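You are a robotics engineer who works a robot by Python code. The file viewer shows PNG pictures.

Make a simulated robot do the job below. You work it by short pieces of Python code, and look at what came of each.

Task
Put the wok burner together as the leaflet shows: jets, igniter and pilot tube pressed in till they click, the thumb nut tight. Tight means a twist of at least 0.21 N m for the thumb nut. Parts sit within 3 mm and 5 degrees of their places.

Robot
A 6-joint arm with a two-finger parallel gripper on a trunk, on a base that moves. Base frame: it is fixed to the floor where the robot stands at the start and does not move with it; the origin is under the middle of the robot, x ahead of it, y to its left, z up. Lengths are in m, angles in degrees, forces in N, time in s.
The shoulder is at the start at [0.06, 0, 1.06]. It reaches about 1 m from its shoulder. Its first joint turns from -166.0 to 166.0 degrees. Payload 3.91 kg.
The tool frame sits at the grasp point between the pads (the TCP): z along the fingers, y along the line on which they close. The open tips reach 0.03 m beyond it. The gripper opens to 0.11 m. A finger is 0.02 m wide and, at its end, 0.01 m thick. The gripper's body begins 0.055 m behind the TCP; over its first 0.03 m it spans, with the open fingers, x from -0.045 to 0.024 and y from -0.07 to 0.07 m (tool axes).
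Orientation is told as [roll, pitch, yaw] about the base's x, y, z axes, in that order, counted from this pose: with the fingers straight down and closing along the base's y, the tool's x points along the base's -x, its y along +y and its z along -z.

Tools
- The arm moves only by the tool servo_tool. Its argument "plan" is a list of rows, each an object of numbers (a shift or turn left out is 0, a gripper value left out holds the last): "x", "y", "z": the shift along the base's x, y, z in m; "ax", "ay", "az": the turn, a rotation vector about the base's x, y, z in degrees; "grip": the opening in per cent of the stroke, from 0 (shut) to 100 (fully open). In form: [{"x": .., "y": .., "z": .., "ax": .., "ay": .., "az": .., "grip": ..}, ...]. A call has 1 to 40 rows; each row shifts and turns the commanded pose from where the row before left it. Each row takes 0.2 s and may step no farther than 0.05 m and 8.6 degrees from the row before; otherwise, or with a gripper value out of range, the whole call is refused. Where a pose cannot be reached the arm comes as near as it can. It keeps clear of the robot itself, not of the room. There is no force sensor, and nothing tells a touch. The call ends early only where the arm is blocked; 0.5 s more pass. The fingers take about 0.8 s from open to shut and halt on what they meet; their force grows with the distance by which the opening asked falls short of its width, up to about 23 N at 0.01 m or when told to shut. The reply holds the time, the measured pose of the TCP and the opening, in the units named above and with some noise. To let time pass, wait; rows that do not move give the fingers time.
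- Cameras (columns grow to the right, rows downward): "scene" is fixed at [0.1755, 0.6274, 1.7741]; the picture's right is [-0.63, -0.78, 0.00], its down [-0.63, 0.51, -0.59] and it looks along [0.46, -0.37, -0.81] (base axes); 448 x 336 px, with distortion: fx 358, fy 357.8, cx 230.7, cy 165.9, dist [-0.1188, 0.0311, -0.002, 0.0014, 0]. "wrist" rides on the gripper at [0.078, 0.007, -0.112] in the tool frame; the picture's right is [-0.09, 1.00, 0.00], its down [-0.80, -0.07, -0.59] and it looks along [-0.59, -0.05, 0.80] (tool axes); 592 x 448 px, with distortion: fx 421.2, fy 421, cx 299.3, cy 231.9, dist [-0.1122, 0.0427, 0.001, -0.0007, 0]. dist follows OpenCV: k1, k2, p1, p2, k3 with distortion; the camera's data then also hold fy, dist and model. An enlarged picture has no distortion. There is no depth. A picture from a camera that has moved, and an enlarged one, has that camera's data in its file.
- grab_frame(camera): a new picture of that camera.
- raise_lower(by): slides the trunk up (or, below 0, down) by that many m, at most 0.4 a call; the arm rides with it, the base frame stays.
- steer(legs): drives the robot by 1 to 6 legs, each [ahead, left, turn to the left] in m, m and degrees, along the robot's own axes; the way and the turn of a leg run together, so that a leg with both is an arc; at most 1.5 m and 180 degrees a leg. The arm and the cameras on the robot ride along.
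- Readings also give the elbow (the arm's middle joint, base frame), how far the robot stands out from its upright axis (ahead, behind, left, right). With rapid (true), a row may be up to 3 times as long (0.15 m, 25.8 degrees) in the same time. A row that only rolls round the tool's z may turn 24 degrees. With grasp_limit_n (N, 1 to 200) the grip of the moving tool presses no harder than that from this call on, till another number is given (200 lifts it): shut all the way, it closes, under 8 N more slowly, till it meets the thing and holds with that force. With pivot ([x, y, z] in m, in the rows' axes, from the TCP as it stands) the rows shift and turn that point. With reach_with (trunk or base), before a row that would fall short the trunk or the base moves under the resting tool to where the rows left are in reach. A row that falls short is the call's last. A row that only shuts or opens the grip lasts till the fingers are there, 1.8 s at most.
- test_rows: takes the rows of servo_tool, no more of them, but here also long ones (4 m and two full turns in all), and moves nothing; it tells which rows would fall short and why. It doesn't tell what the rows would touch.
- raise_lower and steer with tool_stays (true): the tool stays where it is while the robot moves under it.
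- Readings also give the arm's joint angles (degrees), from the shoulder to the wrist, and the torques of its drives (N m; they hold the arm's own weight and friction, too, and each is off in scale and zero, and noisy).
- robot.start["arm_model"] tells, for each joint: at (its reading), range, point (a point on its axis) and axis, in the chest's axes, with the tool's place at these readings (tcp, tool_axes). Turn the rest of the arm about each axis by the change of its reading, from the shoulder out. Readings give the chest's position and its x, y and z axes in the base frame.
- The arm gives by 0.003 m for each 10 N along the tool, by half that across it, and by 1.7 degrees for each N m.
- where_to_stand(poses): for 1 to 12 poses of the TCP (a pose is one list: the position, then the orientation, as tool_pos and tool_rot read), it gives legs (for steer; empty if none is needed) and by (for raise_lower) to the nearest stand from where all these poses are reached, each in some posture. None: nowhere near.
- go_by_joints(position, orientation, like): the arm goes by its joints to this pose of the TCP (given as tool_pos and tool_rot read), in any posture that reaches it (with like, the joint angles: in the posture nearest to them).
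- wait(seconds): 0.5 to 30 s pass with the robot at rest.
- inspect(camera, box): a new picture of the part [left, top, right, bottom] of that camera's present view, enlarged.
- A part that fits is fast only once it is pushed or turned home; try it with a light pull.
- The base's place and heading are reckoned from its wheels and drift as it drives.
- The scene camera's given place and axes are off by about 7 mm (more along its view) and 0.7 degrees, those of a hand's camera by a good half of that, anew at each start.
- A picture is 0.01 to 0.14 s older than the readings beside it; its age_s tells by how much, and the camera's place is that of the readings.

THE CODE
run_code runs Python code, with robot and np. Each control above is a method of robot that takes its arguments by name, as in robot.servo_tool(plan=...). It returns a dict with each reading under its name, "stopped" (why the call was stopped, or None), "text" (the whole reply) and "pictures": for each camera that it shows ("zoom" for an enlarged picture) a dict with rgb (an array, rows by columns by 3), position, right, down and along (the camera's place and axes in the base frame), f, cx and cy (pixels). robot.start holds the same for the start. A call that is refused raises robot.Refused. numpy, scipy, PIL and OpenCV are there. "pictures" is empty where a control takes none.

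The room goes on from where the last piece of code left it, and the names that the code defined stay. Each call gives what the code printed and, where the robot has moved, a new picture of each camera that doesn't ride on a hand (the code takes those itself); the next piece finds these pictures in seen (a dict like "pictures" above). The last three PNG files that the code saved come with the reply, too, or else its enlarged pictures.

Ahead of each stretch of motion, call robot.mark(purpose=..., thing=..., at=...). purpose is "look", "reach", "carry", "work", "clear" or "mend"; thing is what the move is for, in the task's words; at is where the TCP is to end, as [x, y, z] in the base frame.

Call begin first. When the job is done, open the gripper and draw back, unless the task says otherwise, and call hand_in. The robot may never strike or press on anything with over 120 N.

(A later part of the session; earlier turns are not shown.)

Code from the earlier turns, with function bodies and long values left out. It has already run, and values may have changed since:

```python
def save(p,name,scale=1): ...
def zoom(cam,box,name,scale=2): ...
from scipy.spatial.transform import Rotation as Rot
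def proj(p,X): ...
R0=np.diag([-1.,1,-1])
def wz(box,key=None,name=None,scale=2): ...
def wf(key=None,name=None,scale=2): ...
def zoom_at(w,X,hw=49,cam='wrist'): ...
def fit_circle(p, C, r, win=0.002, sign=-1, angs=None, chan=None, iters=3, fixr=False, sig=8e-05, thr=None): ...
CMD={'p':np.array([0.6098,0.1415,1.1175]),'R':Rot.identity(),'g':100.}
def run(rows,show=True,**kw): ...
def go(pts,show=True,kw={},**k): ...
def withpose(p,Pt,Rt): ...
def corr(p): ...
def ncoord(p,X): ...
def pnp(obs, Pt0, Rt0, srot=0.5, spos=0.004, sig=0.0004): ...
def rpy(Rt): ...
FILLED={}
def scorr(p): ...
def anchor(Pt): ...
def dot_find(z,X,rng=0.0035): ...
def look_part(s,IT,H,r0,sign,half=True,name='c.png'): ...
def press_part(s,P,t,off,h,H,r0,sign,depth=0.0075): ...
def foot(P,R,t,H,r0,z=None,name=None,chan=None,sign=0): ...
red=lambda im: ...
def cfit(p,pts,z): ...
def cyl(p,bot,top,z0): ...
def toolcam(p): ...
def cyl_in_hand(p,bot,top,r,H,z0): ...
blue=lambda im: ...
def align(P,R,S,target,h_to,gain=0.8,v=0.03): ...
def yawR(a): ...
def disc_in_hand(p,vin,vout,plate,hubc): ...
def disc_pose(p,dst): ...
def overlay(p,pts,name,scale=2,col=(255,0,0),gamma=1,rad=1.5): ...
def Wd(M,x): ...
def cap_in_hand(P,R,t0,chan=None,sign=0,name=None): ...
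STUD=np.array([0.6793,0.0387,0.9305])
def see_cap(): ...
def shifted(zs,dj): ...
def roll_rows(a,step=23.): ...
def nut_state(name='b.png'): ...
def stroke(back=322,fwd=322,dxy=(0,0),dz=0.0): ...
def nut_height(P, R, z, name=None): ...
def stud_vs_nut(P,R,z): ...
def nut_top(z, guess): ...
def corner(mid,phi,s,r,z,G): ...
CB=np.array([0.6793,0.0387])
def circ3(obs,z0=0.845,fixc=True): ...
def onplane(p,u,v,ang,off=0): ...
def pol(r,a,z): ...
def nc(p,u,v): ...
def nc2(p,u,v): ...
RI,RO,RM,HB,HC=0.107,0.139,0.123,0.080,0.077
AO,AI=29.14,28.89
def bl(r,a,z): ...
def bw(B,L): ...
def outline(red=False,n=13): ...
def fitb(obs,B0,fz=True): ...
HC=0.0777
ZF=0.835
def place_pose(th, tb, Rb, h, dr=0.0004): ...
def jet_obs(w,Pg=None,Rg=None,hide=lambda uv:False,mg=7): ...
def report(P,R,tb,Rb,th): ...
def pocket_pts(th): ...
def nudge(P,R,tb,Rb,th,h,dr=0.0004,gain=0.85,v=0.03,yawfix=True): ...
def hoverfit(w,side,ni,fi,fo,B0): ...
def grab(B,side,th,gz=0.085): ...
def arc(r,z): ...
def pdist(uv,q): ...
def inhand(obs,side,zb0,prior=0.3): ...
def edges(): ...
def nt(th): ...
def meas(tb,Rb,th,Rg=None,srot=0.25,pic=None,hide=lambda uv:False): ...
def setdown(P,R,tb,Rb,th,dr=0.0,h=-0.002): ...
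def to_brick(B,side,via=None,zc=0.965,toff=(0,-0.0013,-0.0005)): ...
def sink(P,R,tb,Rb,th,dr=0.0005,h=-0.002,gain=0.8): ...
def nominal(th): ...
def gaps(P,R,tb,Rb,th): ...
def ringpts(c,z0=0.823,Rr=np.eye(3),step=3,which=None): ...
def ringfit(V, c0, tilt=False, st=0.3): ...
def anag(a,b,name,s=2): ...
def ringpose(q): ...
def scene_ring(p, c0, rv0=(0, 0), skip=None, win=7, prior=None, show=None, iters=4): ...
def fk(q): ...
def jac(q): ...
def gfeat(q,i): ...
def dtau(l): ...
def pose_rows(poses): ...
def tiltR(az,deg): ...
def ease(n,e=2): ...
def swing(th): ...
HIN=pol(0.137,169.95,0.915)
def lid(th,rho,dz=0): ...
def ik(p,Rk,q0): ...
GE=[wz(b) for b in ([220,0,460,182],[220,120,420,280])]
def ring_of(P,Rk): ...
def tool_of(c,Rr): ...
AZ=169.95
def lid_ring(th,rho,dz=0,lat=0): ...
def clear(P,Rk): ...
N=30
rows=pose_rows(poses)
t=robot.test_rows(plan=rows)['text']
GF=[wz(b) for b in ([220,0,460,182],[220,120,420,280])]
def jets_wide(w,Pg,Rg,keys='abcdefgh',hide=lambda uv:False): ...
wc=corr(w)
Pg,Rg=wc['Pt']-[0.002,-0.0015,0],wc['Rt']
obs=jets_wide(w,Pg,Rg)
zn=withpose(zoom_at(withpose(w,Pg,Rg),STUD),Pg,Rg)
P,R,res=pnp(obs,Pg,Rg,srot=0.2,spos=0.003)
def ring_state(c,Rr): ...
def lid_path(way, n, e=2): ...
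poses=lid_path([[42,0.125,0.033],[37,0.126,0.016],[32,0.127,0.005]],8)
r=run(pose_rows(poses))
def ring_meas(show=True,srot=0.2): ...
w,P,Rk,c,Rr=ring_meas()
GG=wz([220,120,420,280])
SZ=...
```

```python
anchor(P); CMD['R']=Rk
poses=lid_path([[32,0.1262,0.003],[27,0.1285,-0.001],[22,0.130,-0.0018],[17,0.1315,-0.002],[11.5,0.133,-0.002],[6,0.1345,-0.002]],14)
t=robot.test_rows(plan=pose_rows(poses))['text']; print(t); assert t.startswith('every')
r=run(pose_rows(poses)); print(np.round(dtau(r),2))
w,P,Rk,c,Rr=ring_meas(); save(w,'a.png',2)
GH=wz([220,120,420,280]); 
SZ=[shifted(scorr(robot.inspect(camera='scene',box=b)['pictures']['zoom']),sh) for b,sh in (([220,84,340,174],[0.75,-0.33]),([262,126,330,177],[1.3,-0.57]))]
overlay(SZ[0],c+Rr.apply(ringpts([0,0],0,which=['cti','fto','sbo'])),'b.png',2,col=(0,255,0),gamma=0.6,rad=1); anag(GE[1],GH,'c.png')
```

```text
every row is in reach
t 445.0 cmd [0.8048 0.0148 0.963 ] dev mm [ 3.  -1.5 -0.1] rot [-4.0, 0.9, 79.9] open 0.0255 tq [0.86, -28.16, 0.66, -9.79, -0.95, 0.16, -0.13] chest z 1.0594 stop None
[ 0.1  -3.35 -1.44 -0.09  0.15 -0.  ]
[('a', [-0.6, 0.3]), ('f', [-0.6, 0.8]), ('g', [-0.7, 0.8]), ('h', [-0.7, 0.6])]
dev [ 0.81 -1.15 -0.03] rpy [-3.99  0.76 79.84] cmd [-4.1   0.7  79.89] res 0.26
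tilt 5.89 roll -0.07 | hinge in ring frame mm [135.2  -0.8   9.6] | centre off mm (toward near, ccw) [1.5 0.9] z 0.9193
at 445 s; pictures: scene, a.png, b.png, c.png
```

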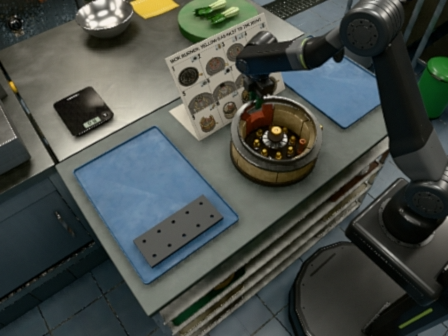

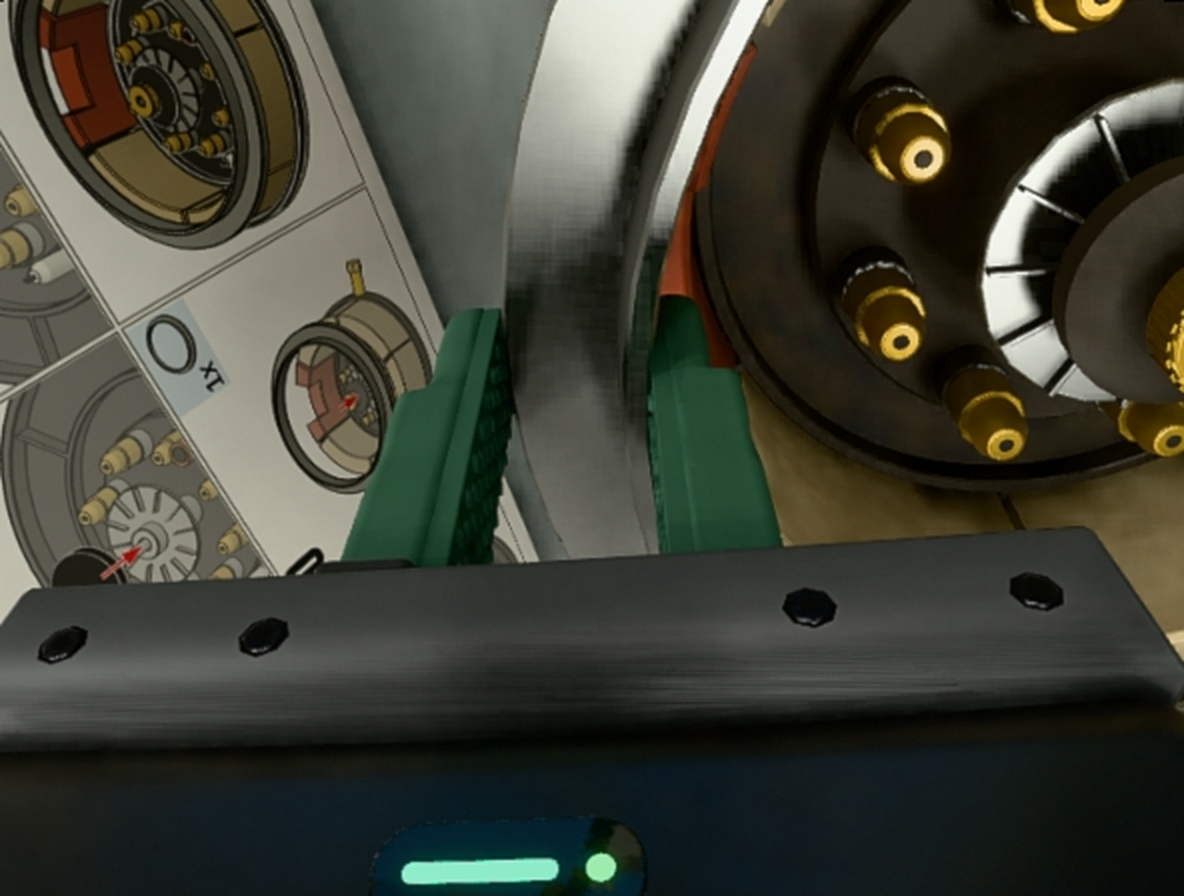

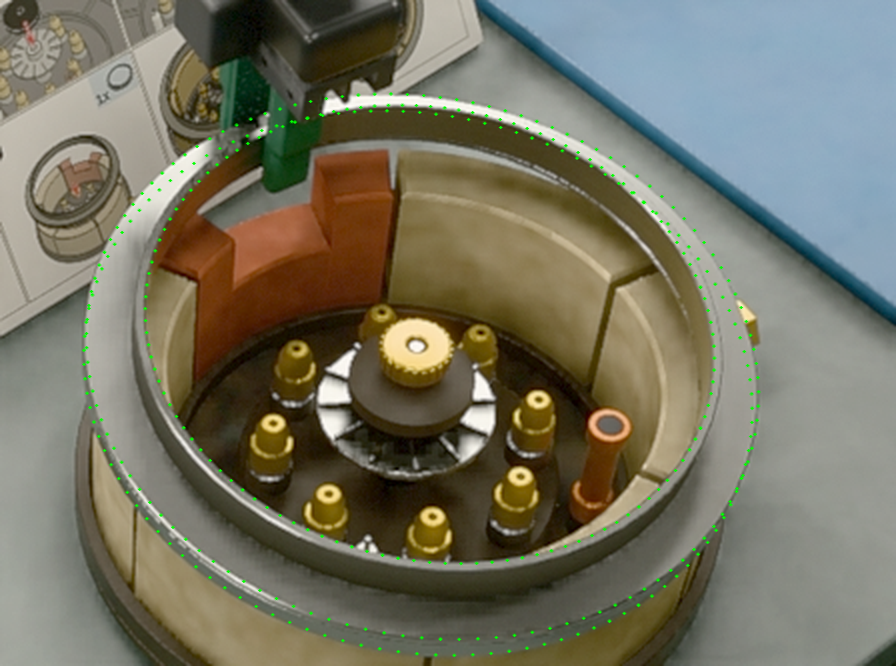

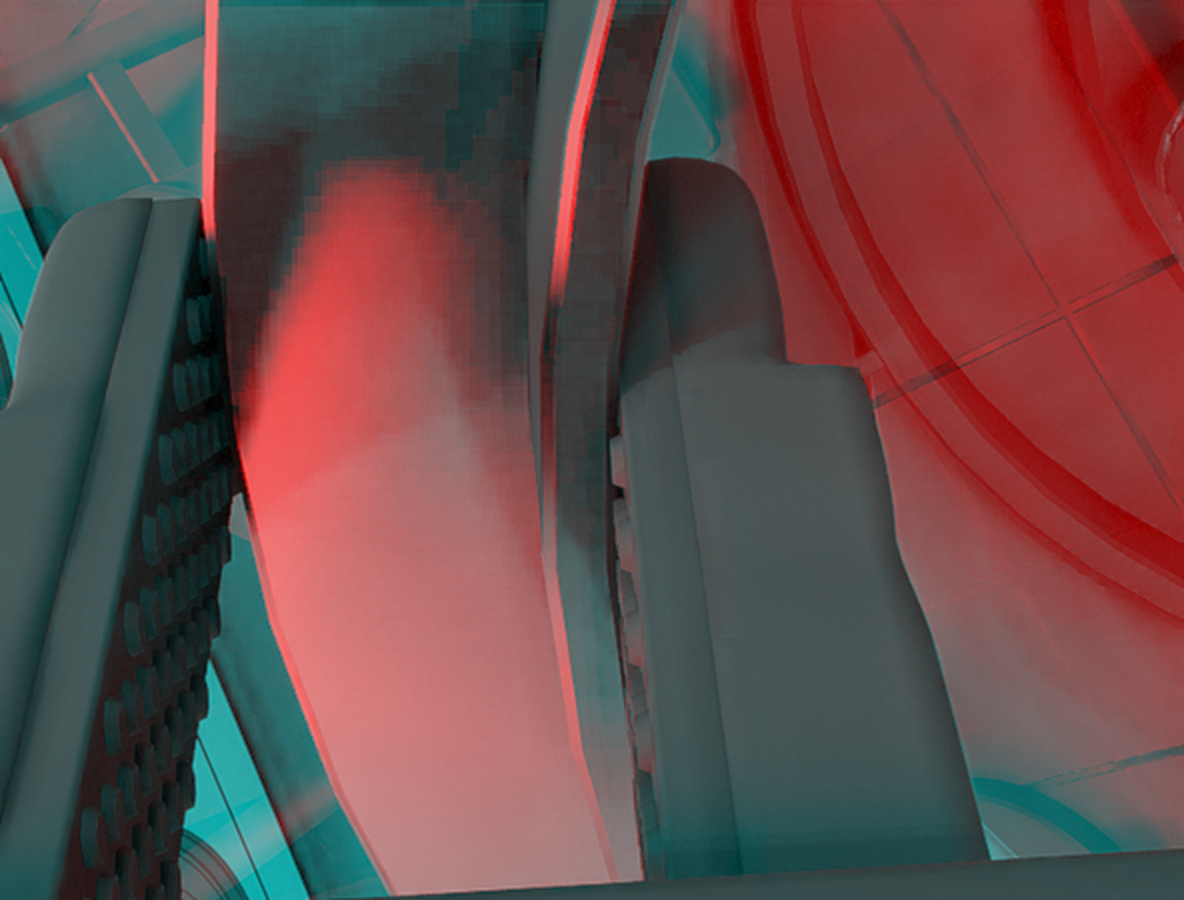

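```python
anchor(P); CMD['R']=Rk
poses=lid_path([[5.89,0.1355,-0.0016],[3,0.137,-0.0016],[0,0.137,-0.0018]],7)
r=run(pose_rows(poses)); print(np.round(dtau(r),2))
w,P,Rk,c,Rr=ring_meas(); save(w,'a.png',2)
GI=wz([220,120,420,280]); 
SZ=[shifted(scorr(robot.inspect(camera='scene',box=b)['pictures']['zoom']),sh) for b,sh in (([220,90,340,180],[0.75,-0.33]),([262,126,330,177],[1.3,-0.57]))]
overlay(SZ[0],ringpts(CB,0.906,which=['cti','fto','sbo']),'b.png',2,col=(0,255,0),gamma=0.6,rad=1); anag(GH,GI,'c.png')
```

```text
t 446.6 cmd [0.811  0.0137 0.9352] dev mm [ 2.  -1.7  1.8] rot [1.4, 0.9, 80.1] open 0.0255 tq [-0.41, -26.99, 0.76, -9.27, -0.66, 0.35, -0.09] chest z 1.0594 stop None
[-1.17 -0.63 -1.01  0.2   0.39  0.04]
[('f', [1.0, -0.4]), ('g', [0.8, -0.9]), ('h', [1.1, -1.6])]
dev [-0.15 -0.71  1.93] rpy [ 1.47  0.83 79.9 ] cmd [ 1.9   0.7  79.96] res 0.28
tilt 0.43 roll -0.13 | hinge in ring frame mm [137.1  -0.5   9.9] | centre off mm (toward near, ccw) [-0.2  0.7] z 0.9061
at 447 s; pictures: scene, a.png, b.png, c.png
```

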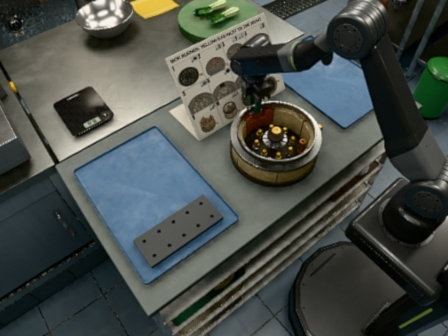

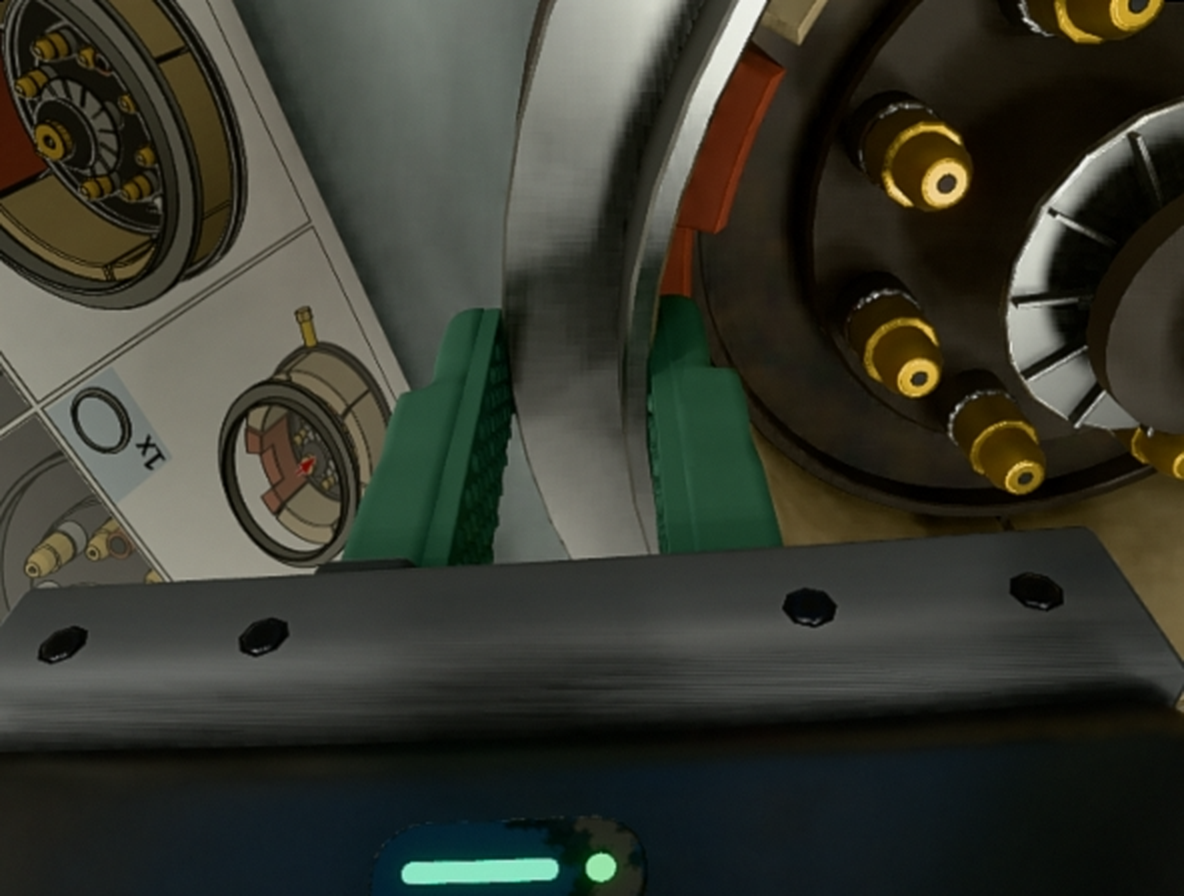

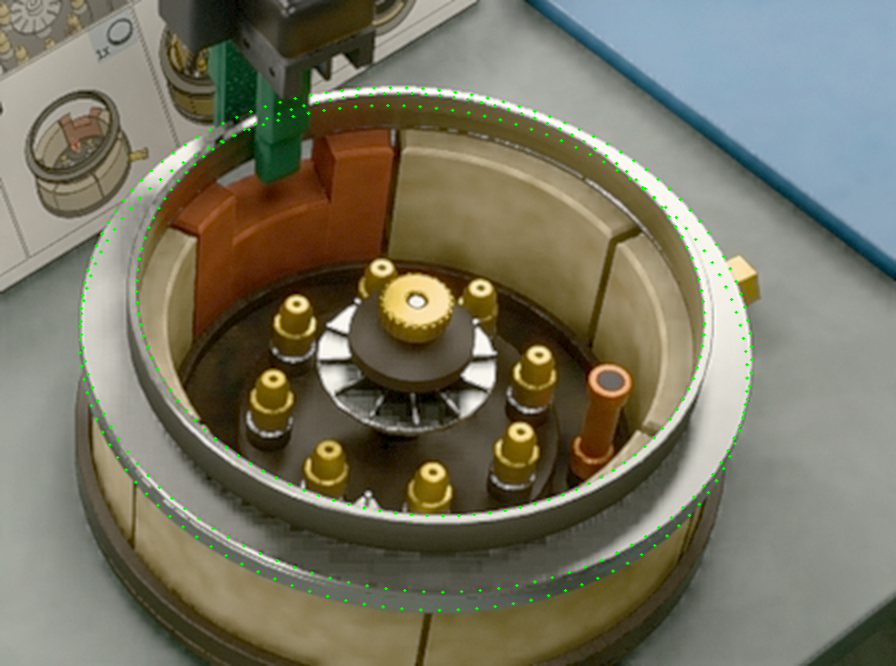

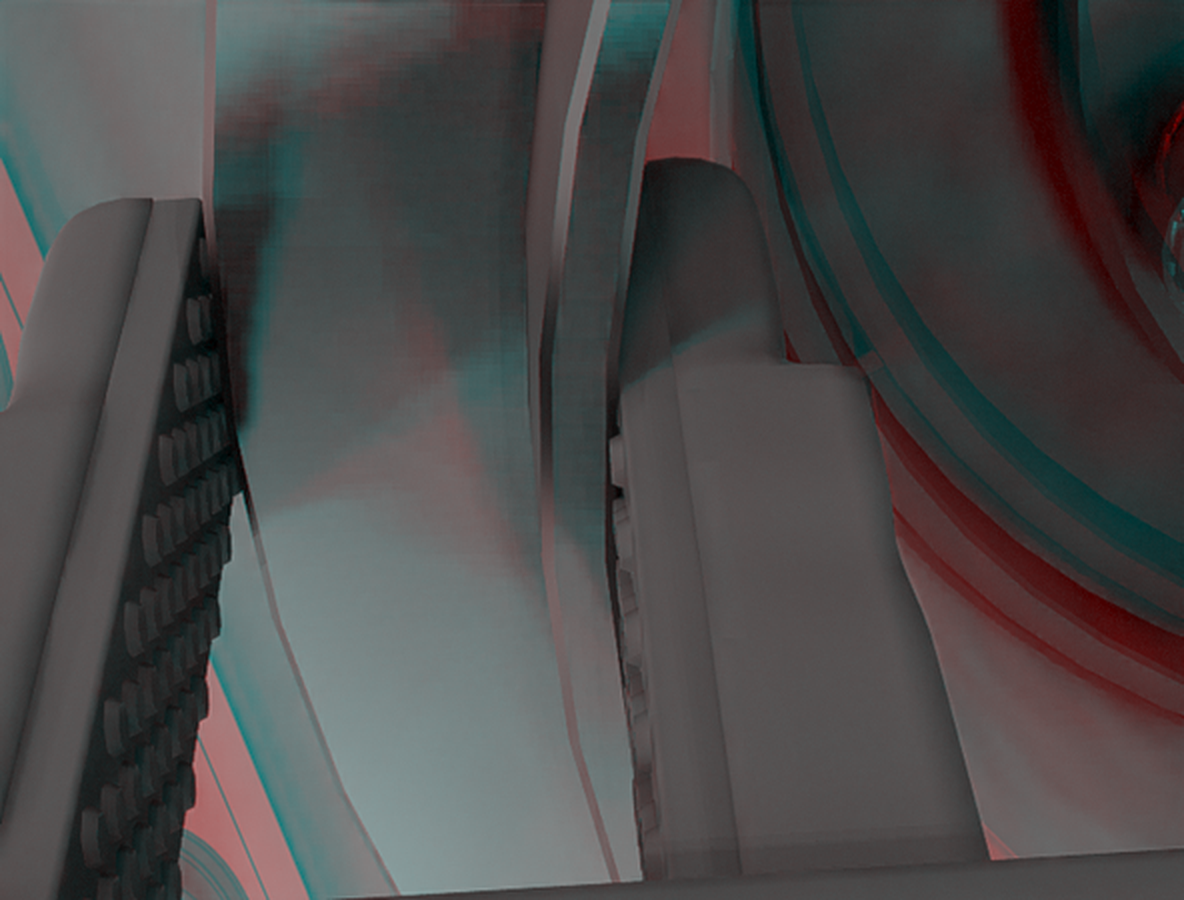

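```python
robot.mark(purpose='clear',thing='steel ring',at=[0.66,-0.07,1.13])
anchor(P); CMD['R']=Rk
r=run([{'grip':36}])
p=CMD['p'].copy()
r=go([p+[0,0,0.085],[0.66,-0.07,1.13]],rots=[None,yawR(80)],grips=[(0.5,100)],v=0.15,blend=0.035)
w=wf('final','a.png',2)
FZ=[scorr(robot.inspect(camera='scene',box=b)['pictures']['zoom']) for b in ([220,90,340,180],[224,130,330,195])]
overlay(shifted(FZ[0],[0.75,-0.33]),ringpts(CB,0.906,which=['cti','fto','sbo']),'b.png',2,col=(0,255,0),gamma=0.7,rad=1); save(FZ[1],'c.png',2)
```

```text
t 448.3 cmd [0.8109 0.013  0.9371] dev mm [ 1.6 -0.4 -0.6] rot [2.0, 0.8, 80.0] open 0.0395 tq [0.93, -25.88, 0.75, -8.71, -0.88, 0.05, -0.14] chest z 1.0594 stop None
t 451.1 cmd [ 0.66 -0.07  1.13] dev mm [ 1.5  1.4 -0.3] rot [0.6, -0.3, 80.0] open 0.1099 tq [0.26, -14.53, 0.7, -10.29, -1.0, 0.04, -0.07] chest z 1.0594 stop None
at 451 s; pictures: scene, a.png, b.png, c.png
```

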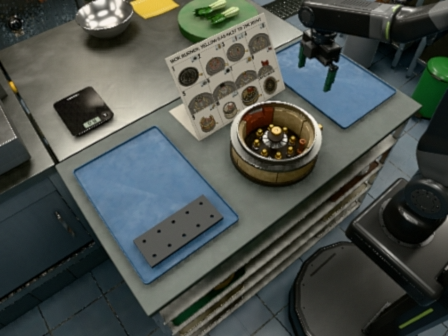

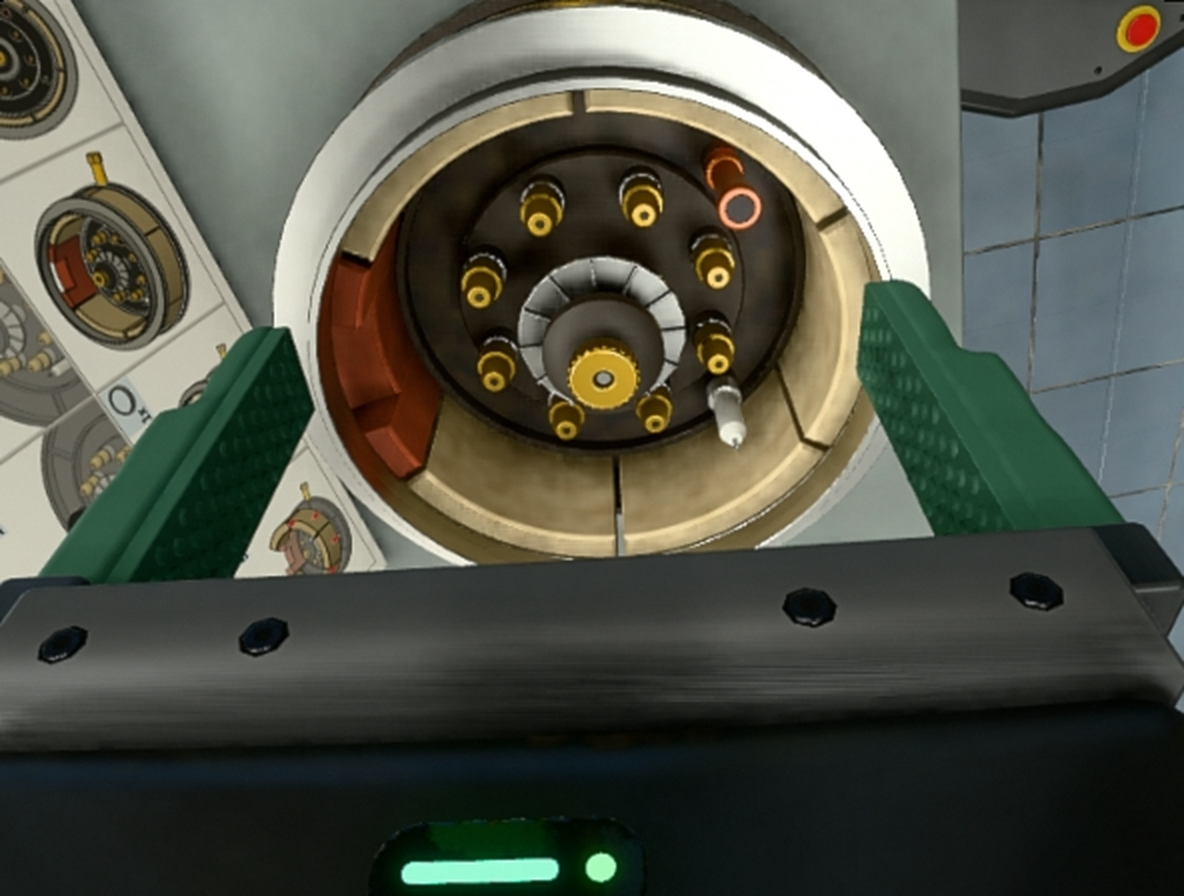

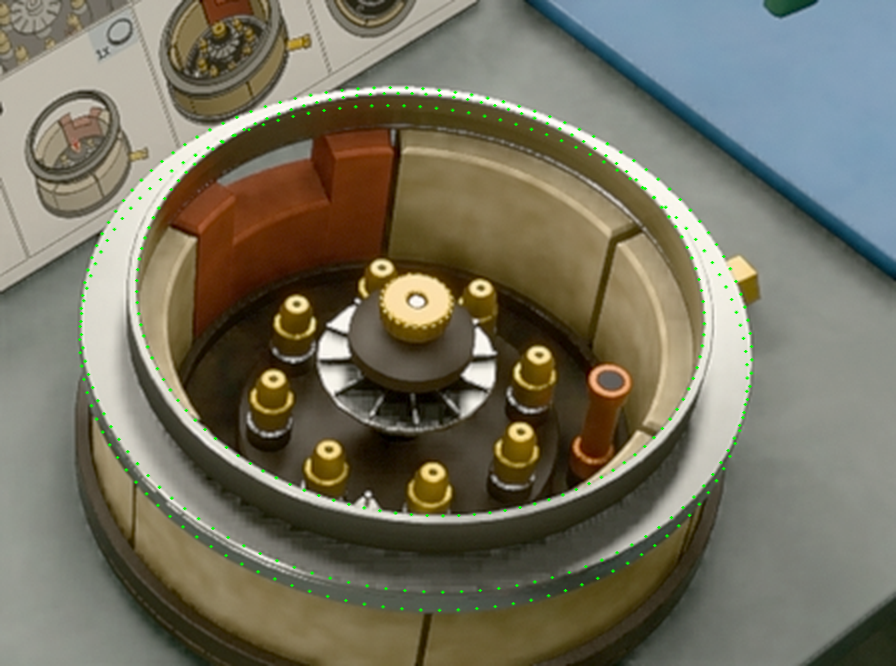

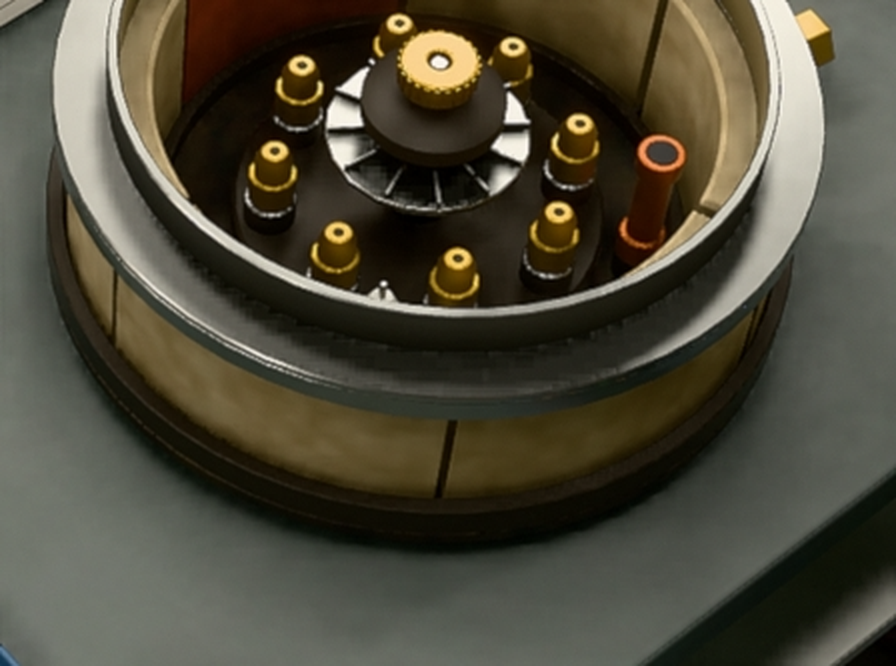

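```python
wc=corr(w); obs=jets_wide(w,CMD['p'].copy(),wc['Rt'])
P,R,res=pnp(obs,CMD['p'].copy(),wc['Rt'],srot=0.25,spos=0.003); print('jet residuals mm',np.round(np.abs(res).max()*350,2))
zt=withpose(wz([125,0,475,285]),P,R)
C,r_,e,n=fit_circle(zt,np.r_[CB,0.906+0.0305],0.1215,0.003,sign=1,angs=np.arange(175,345,2.),chan=lambda im:im.min(2),sig=0.0003,iters=4); print('collar inner edge: centre off mm',np.round((C[:2]-CB)*1e3,2),round(r_,4),n)
overlay(zt,np.r_[ringpts(CB,0.906,which=['cti','fto']),np.array([bw([*pol(RM,t,0)[:2],t,ZF],bl(RI,s*AI,HC))[0] for t in np.arange(-10.05,300,60) for s in (-1,1)])],'a.png',2,col=(0,200,0),rad=2)
zoom('scene',[236,62,292,110],'b.png',2)
s=robot.grab_frame(camera='scene')['pictures']['scene']; anag(robot.start['pictures']['scene'],s,'c.png',2)
```

```text
[('a', [0.6, -1.7]), ('b', [0.6, -1.9]), ('c', [0.7, -1.9]), ('d', [0.9, -1.8]), ('e', [1.1, -1.7]), ('f', [1.2, -1.5]), ('g', [1.0, -1.5]), ('h', [0.8, -1.6])]
jet residuals mm 0.05
collar inner edge: centre off mm [ 0.09 -0.63] 0.1214 78
at 451 s; pictures: a.png, b.png, c.png
```

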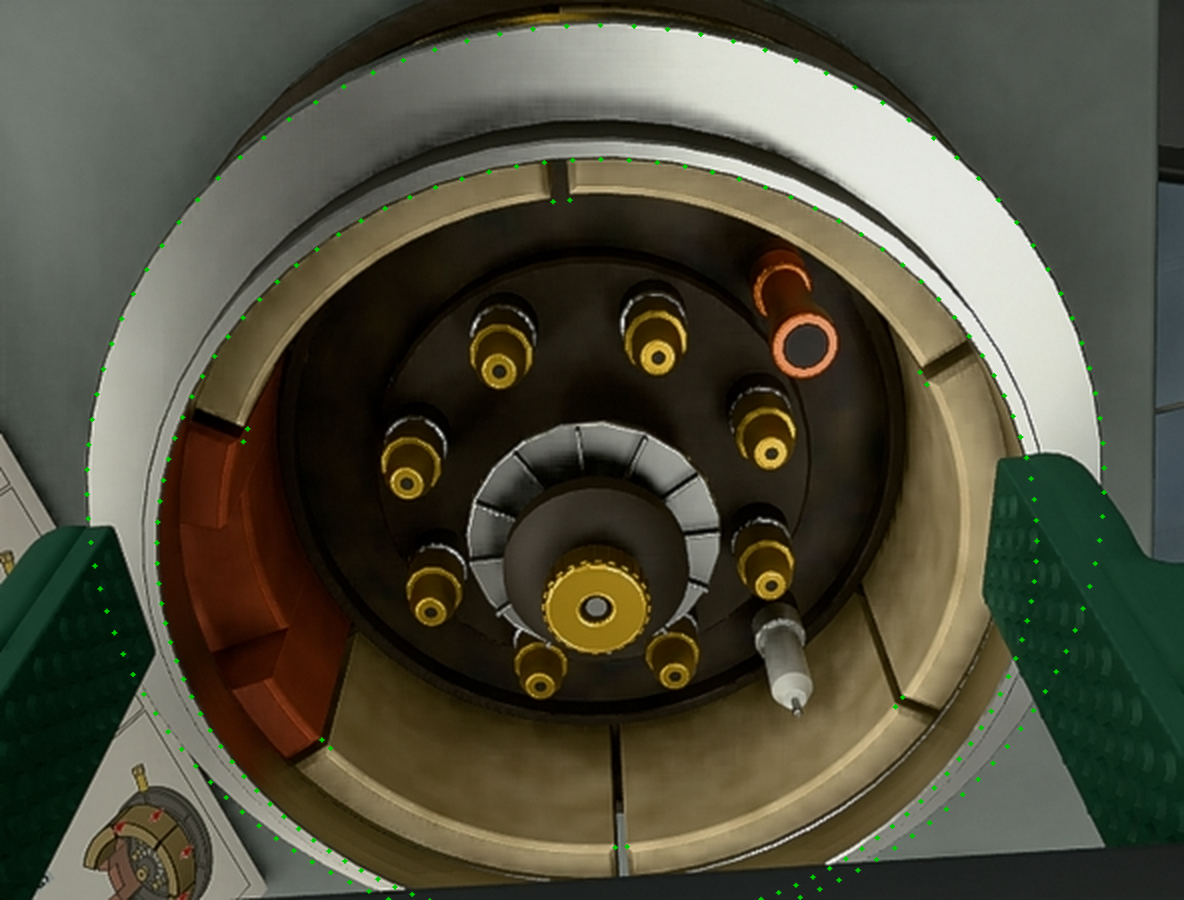

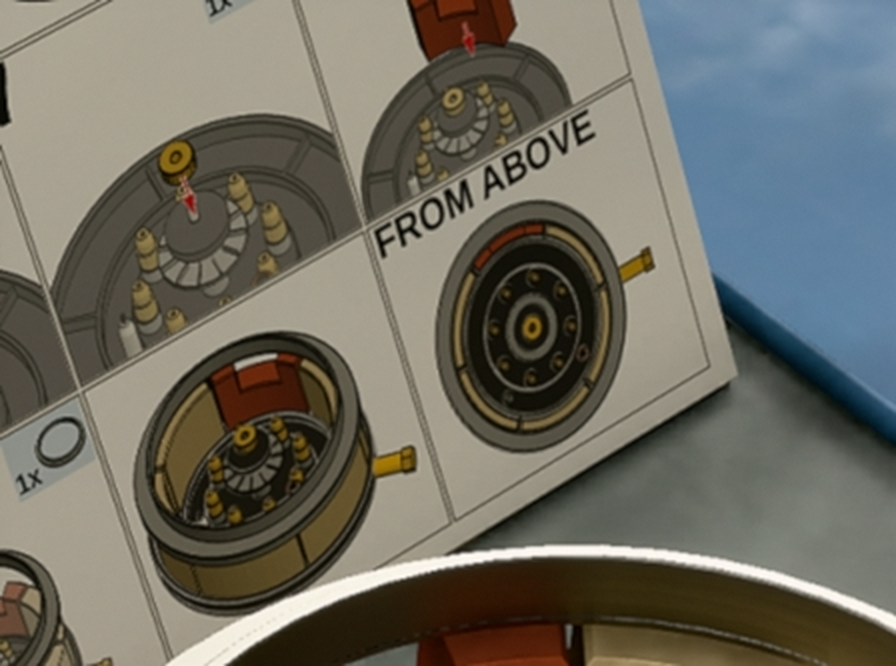

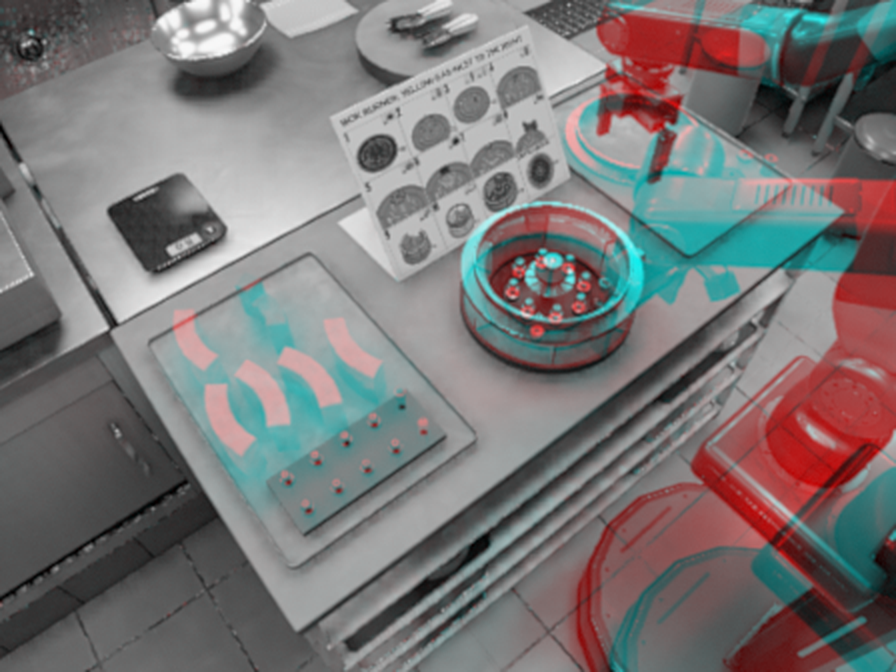

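Request:
hand_in()

```text
Handed in.
```

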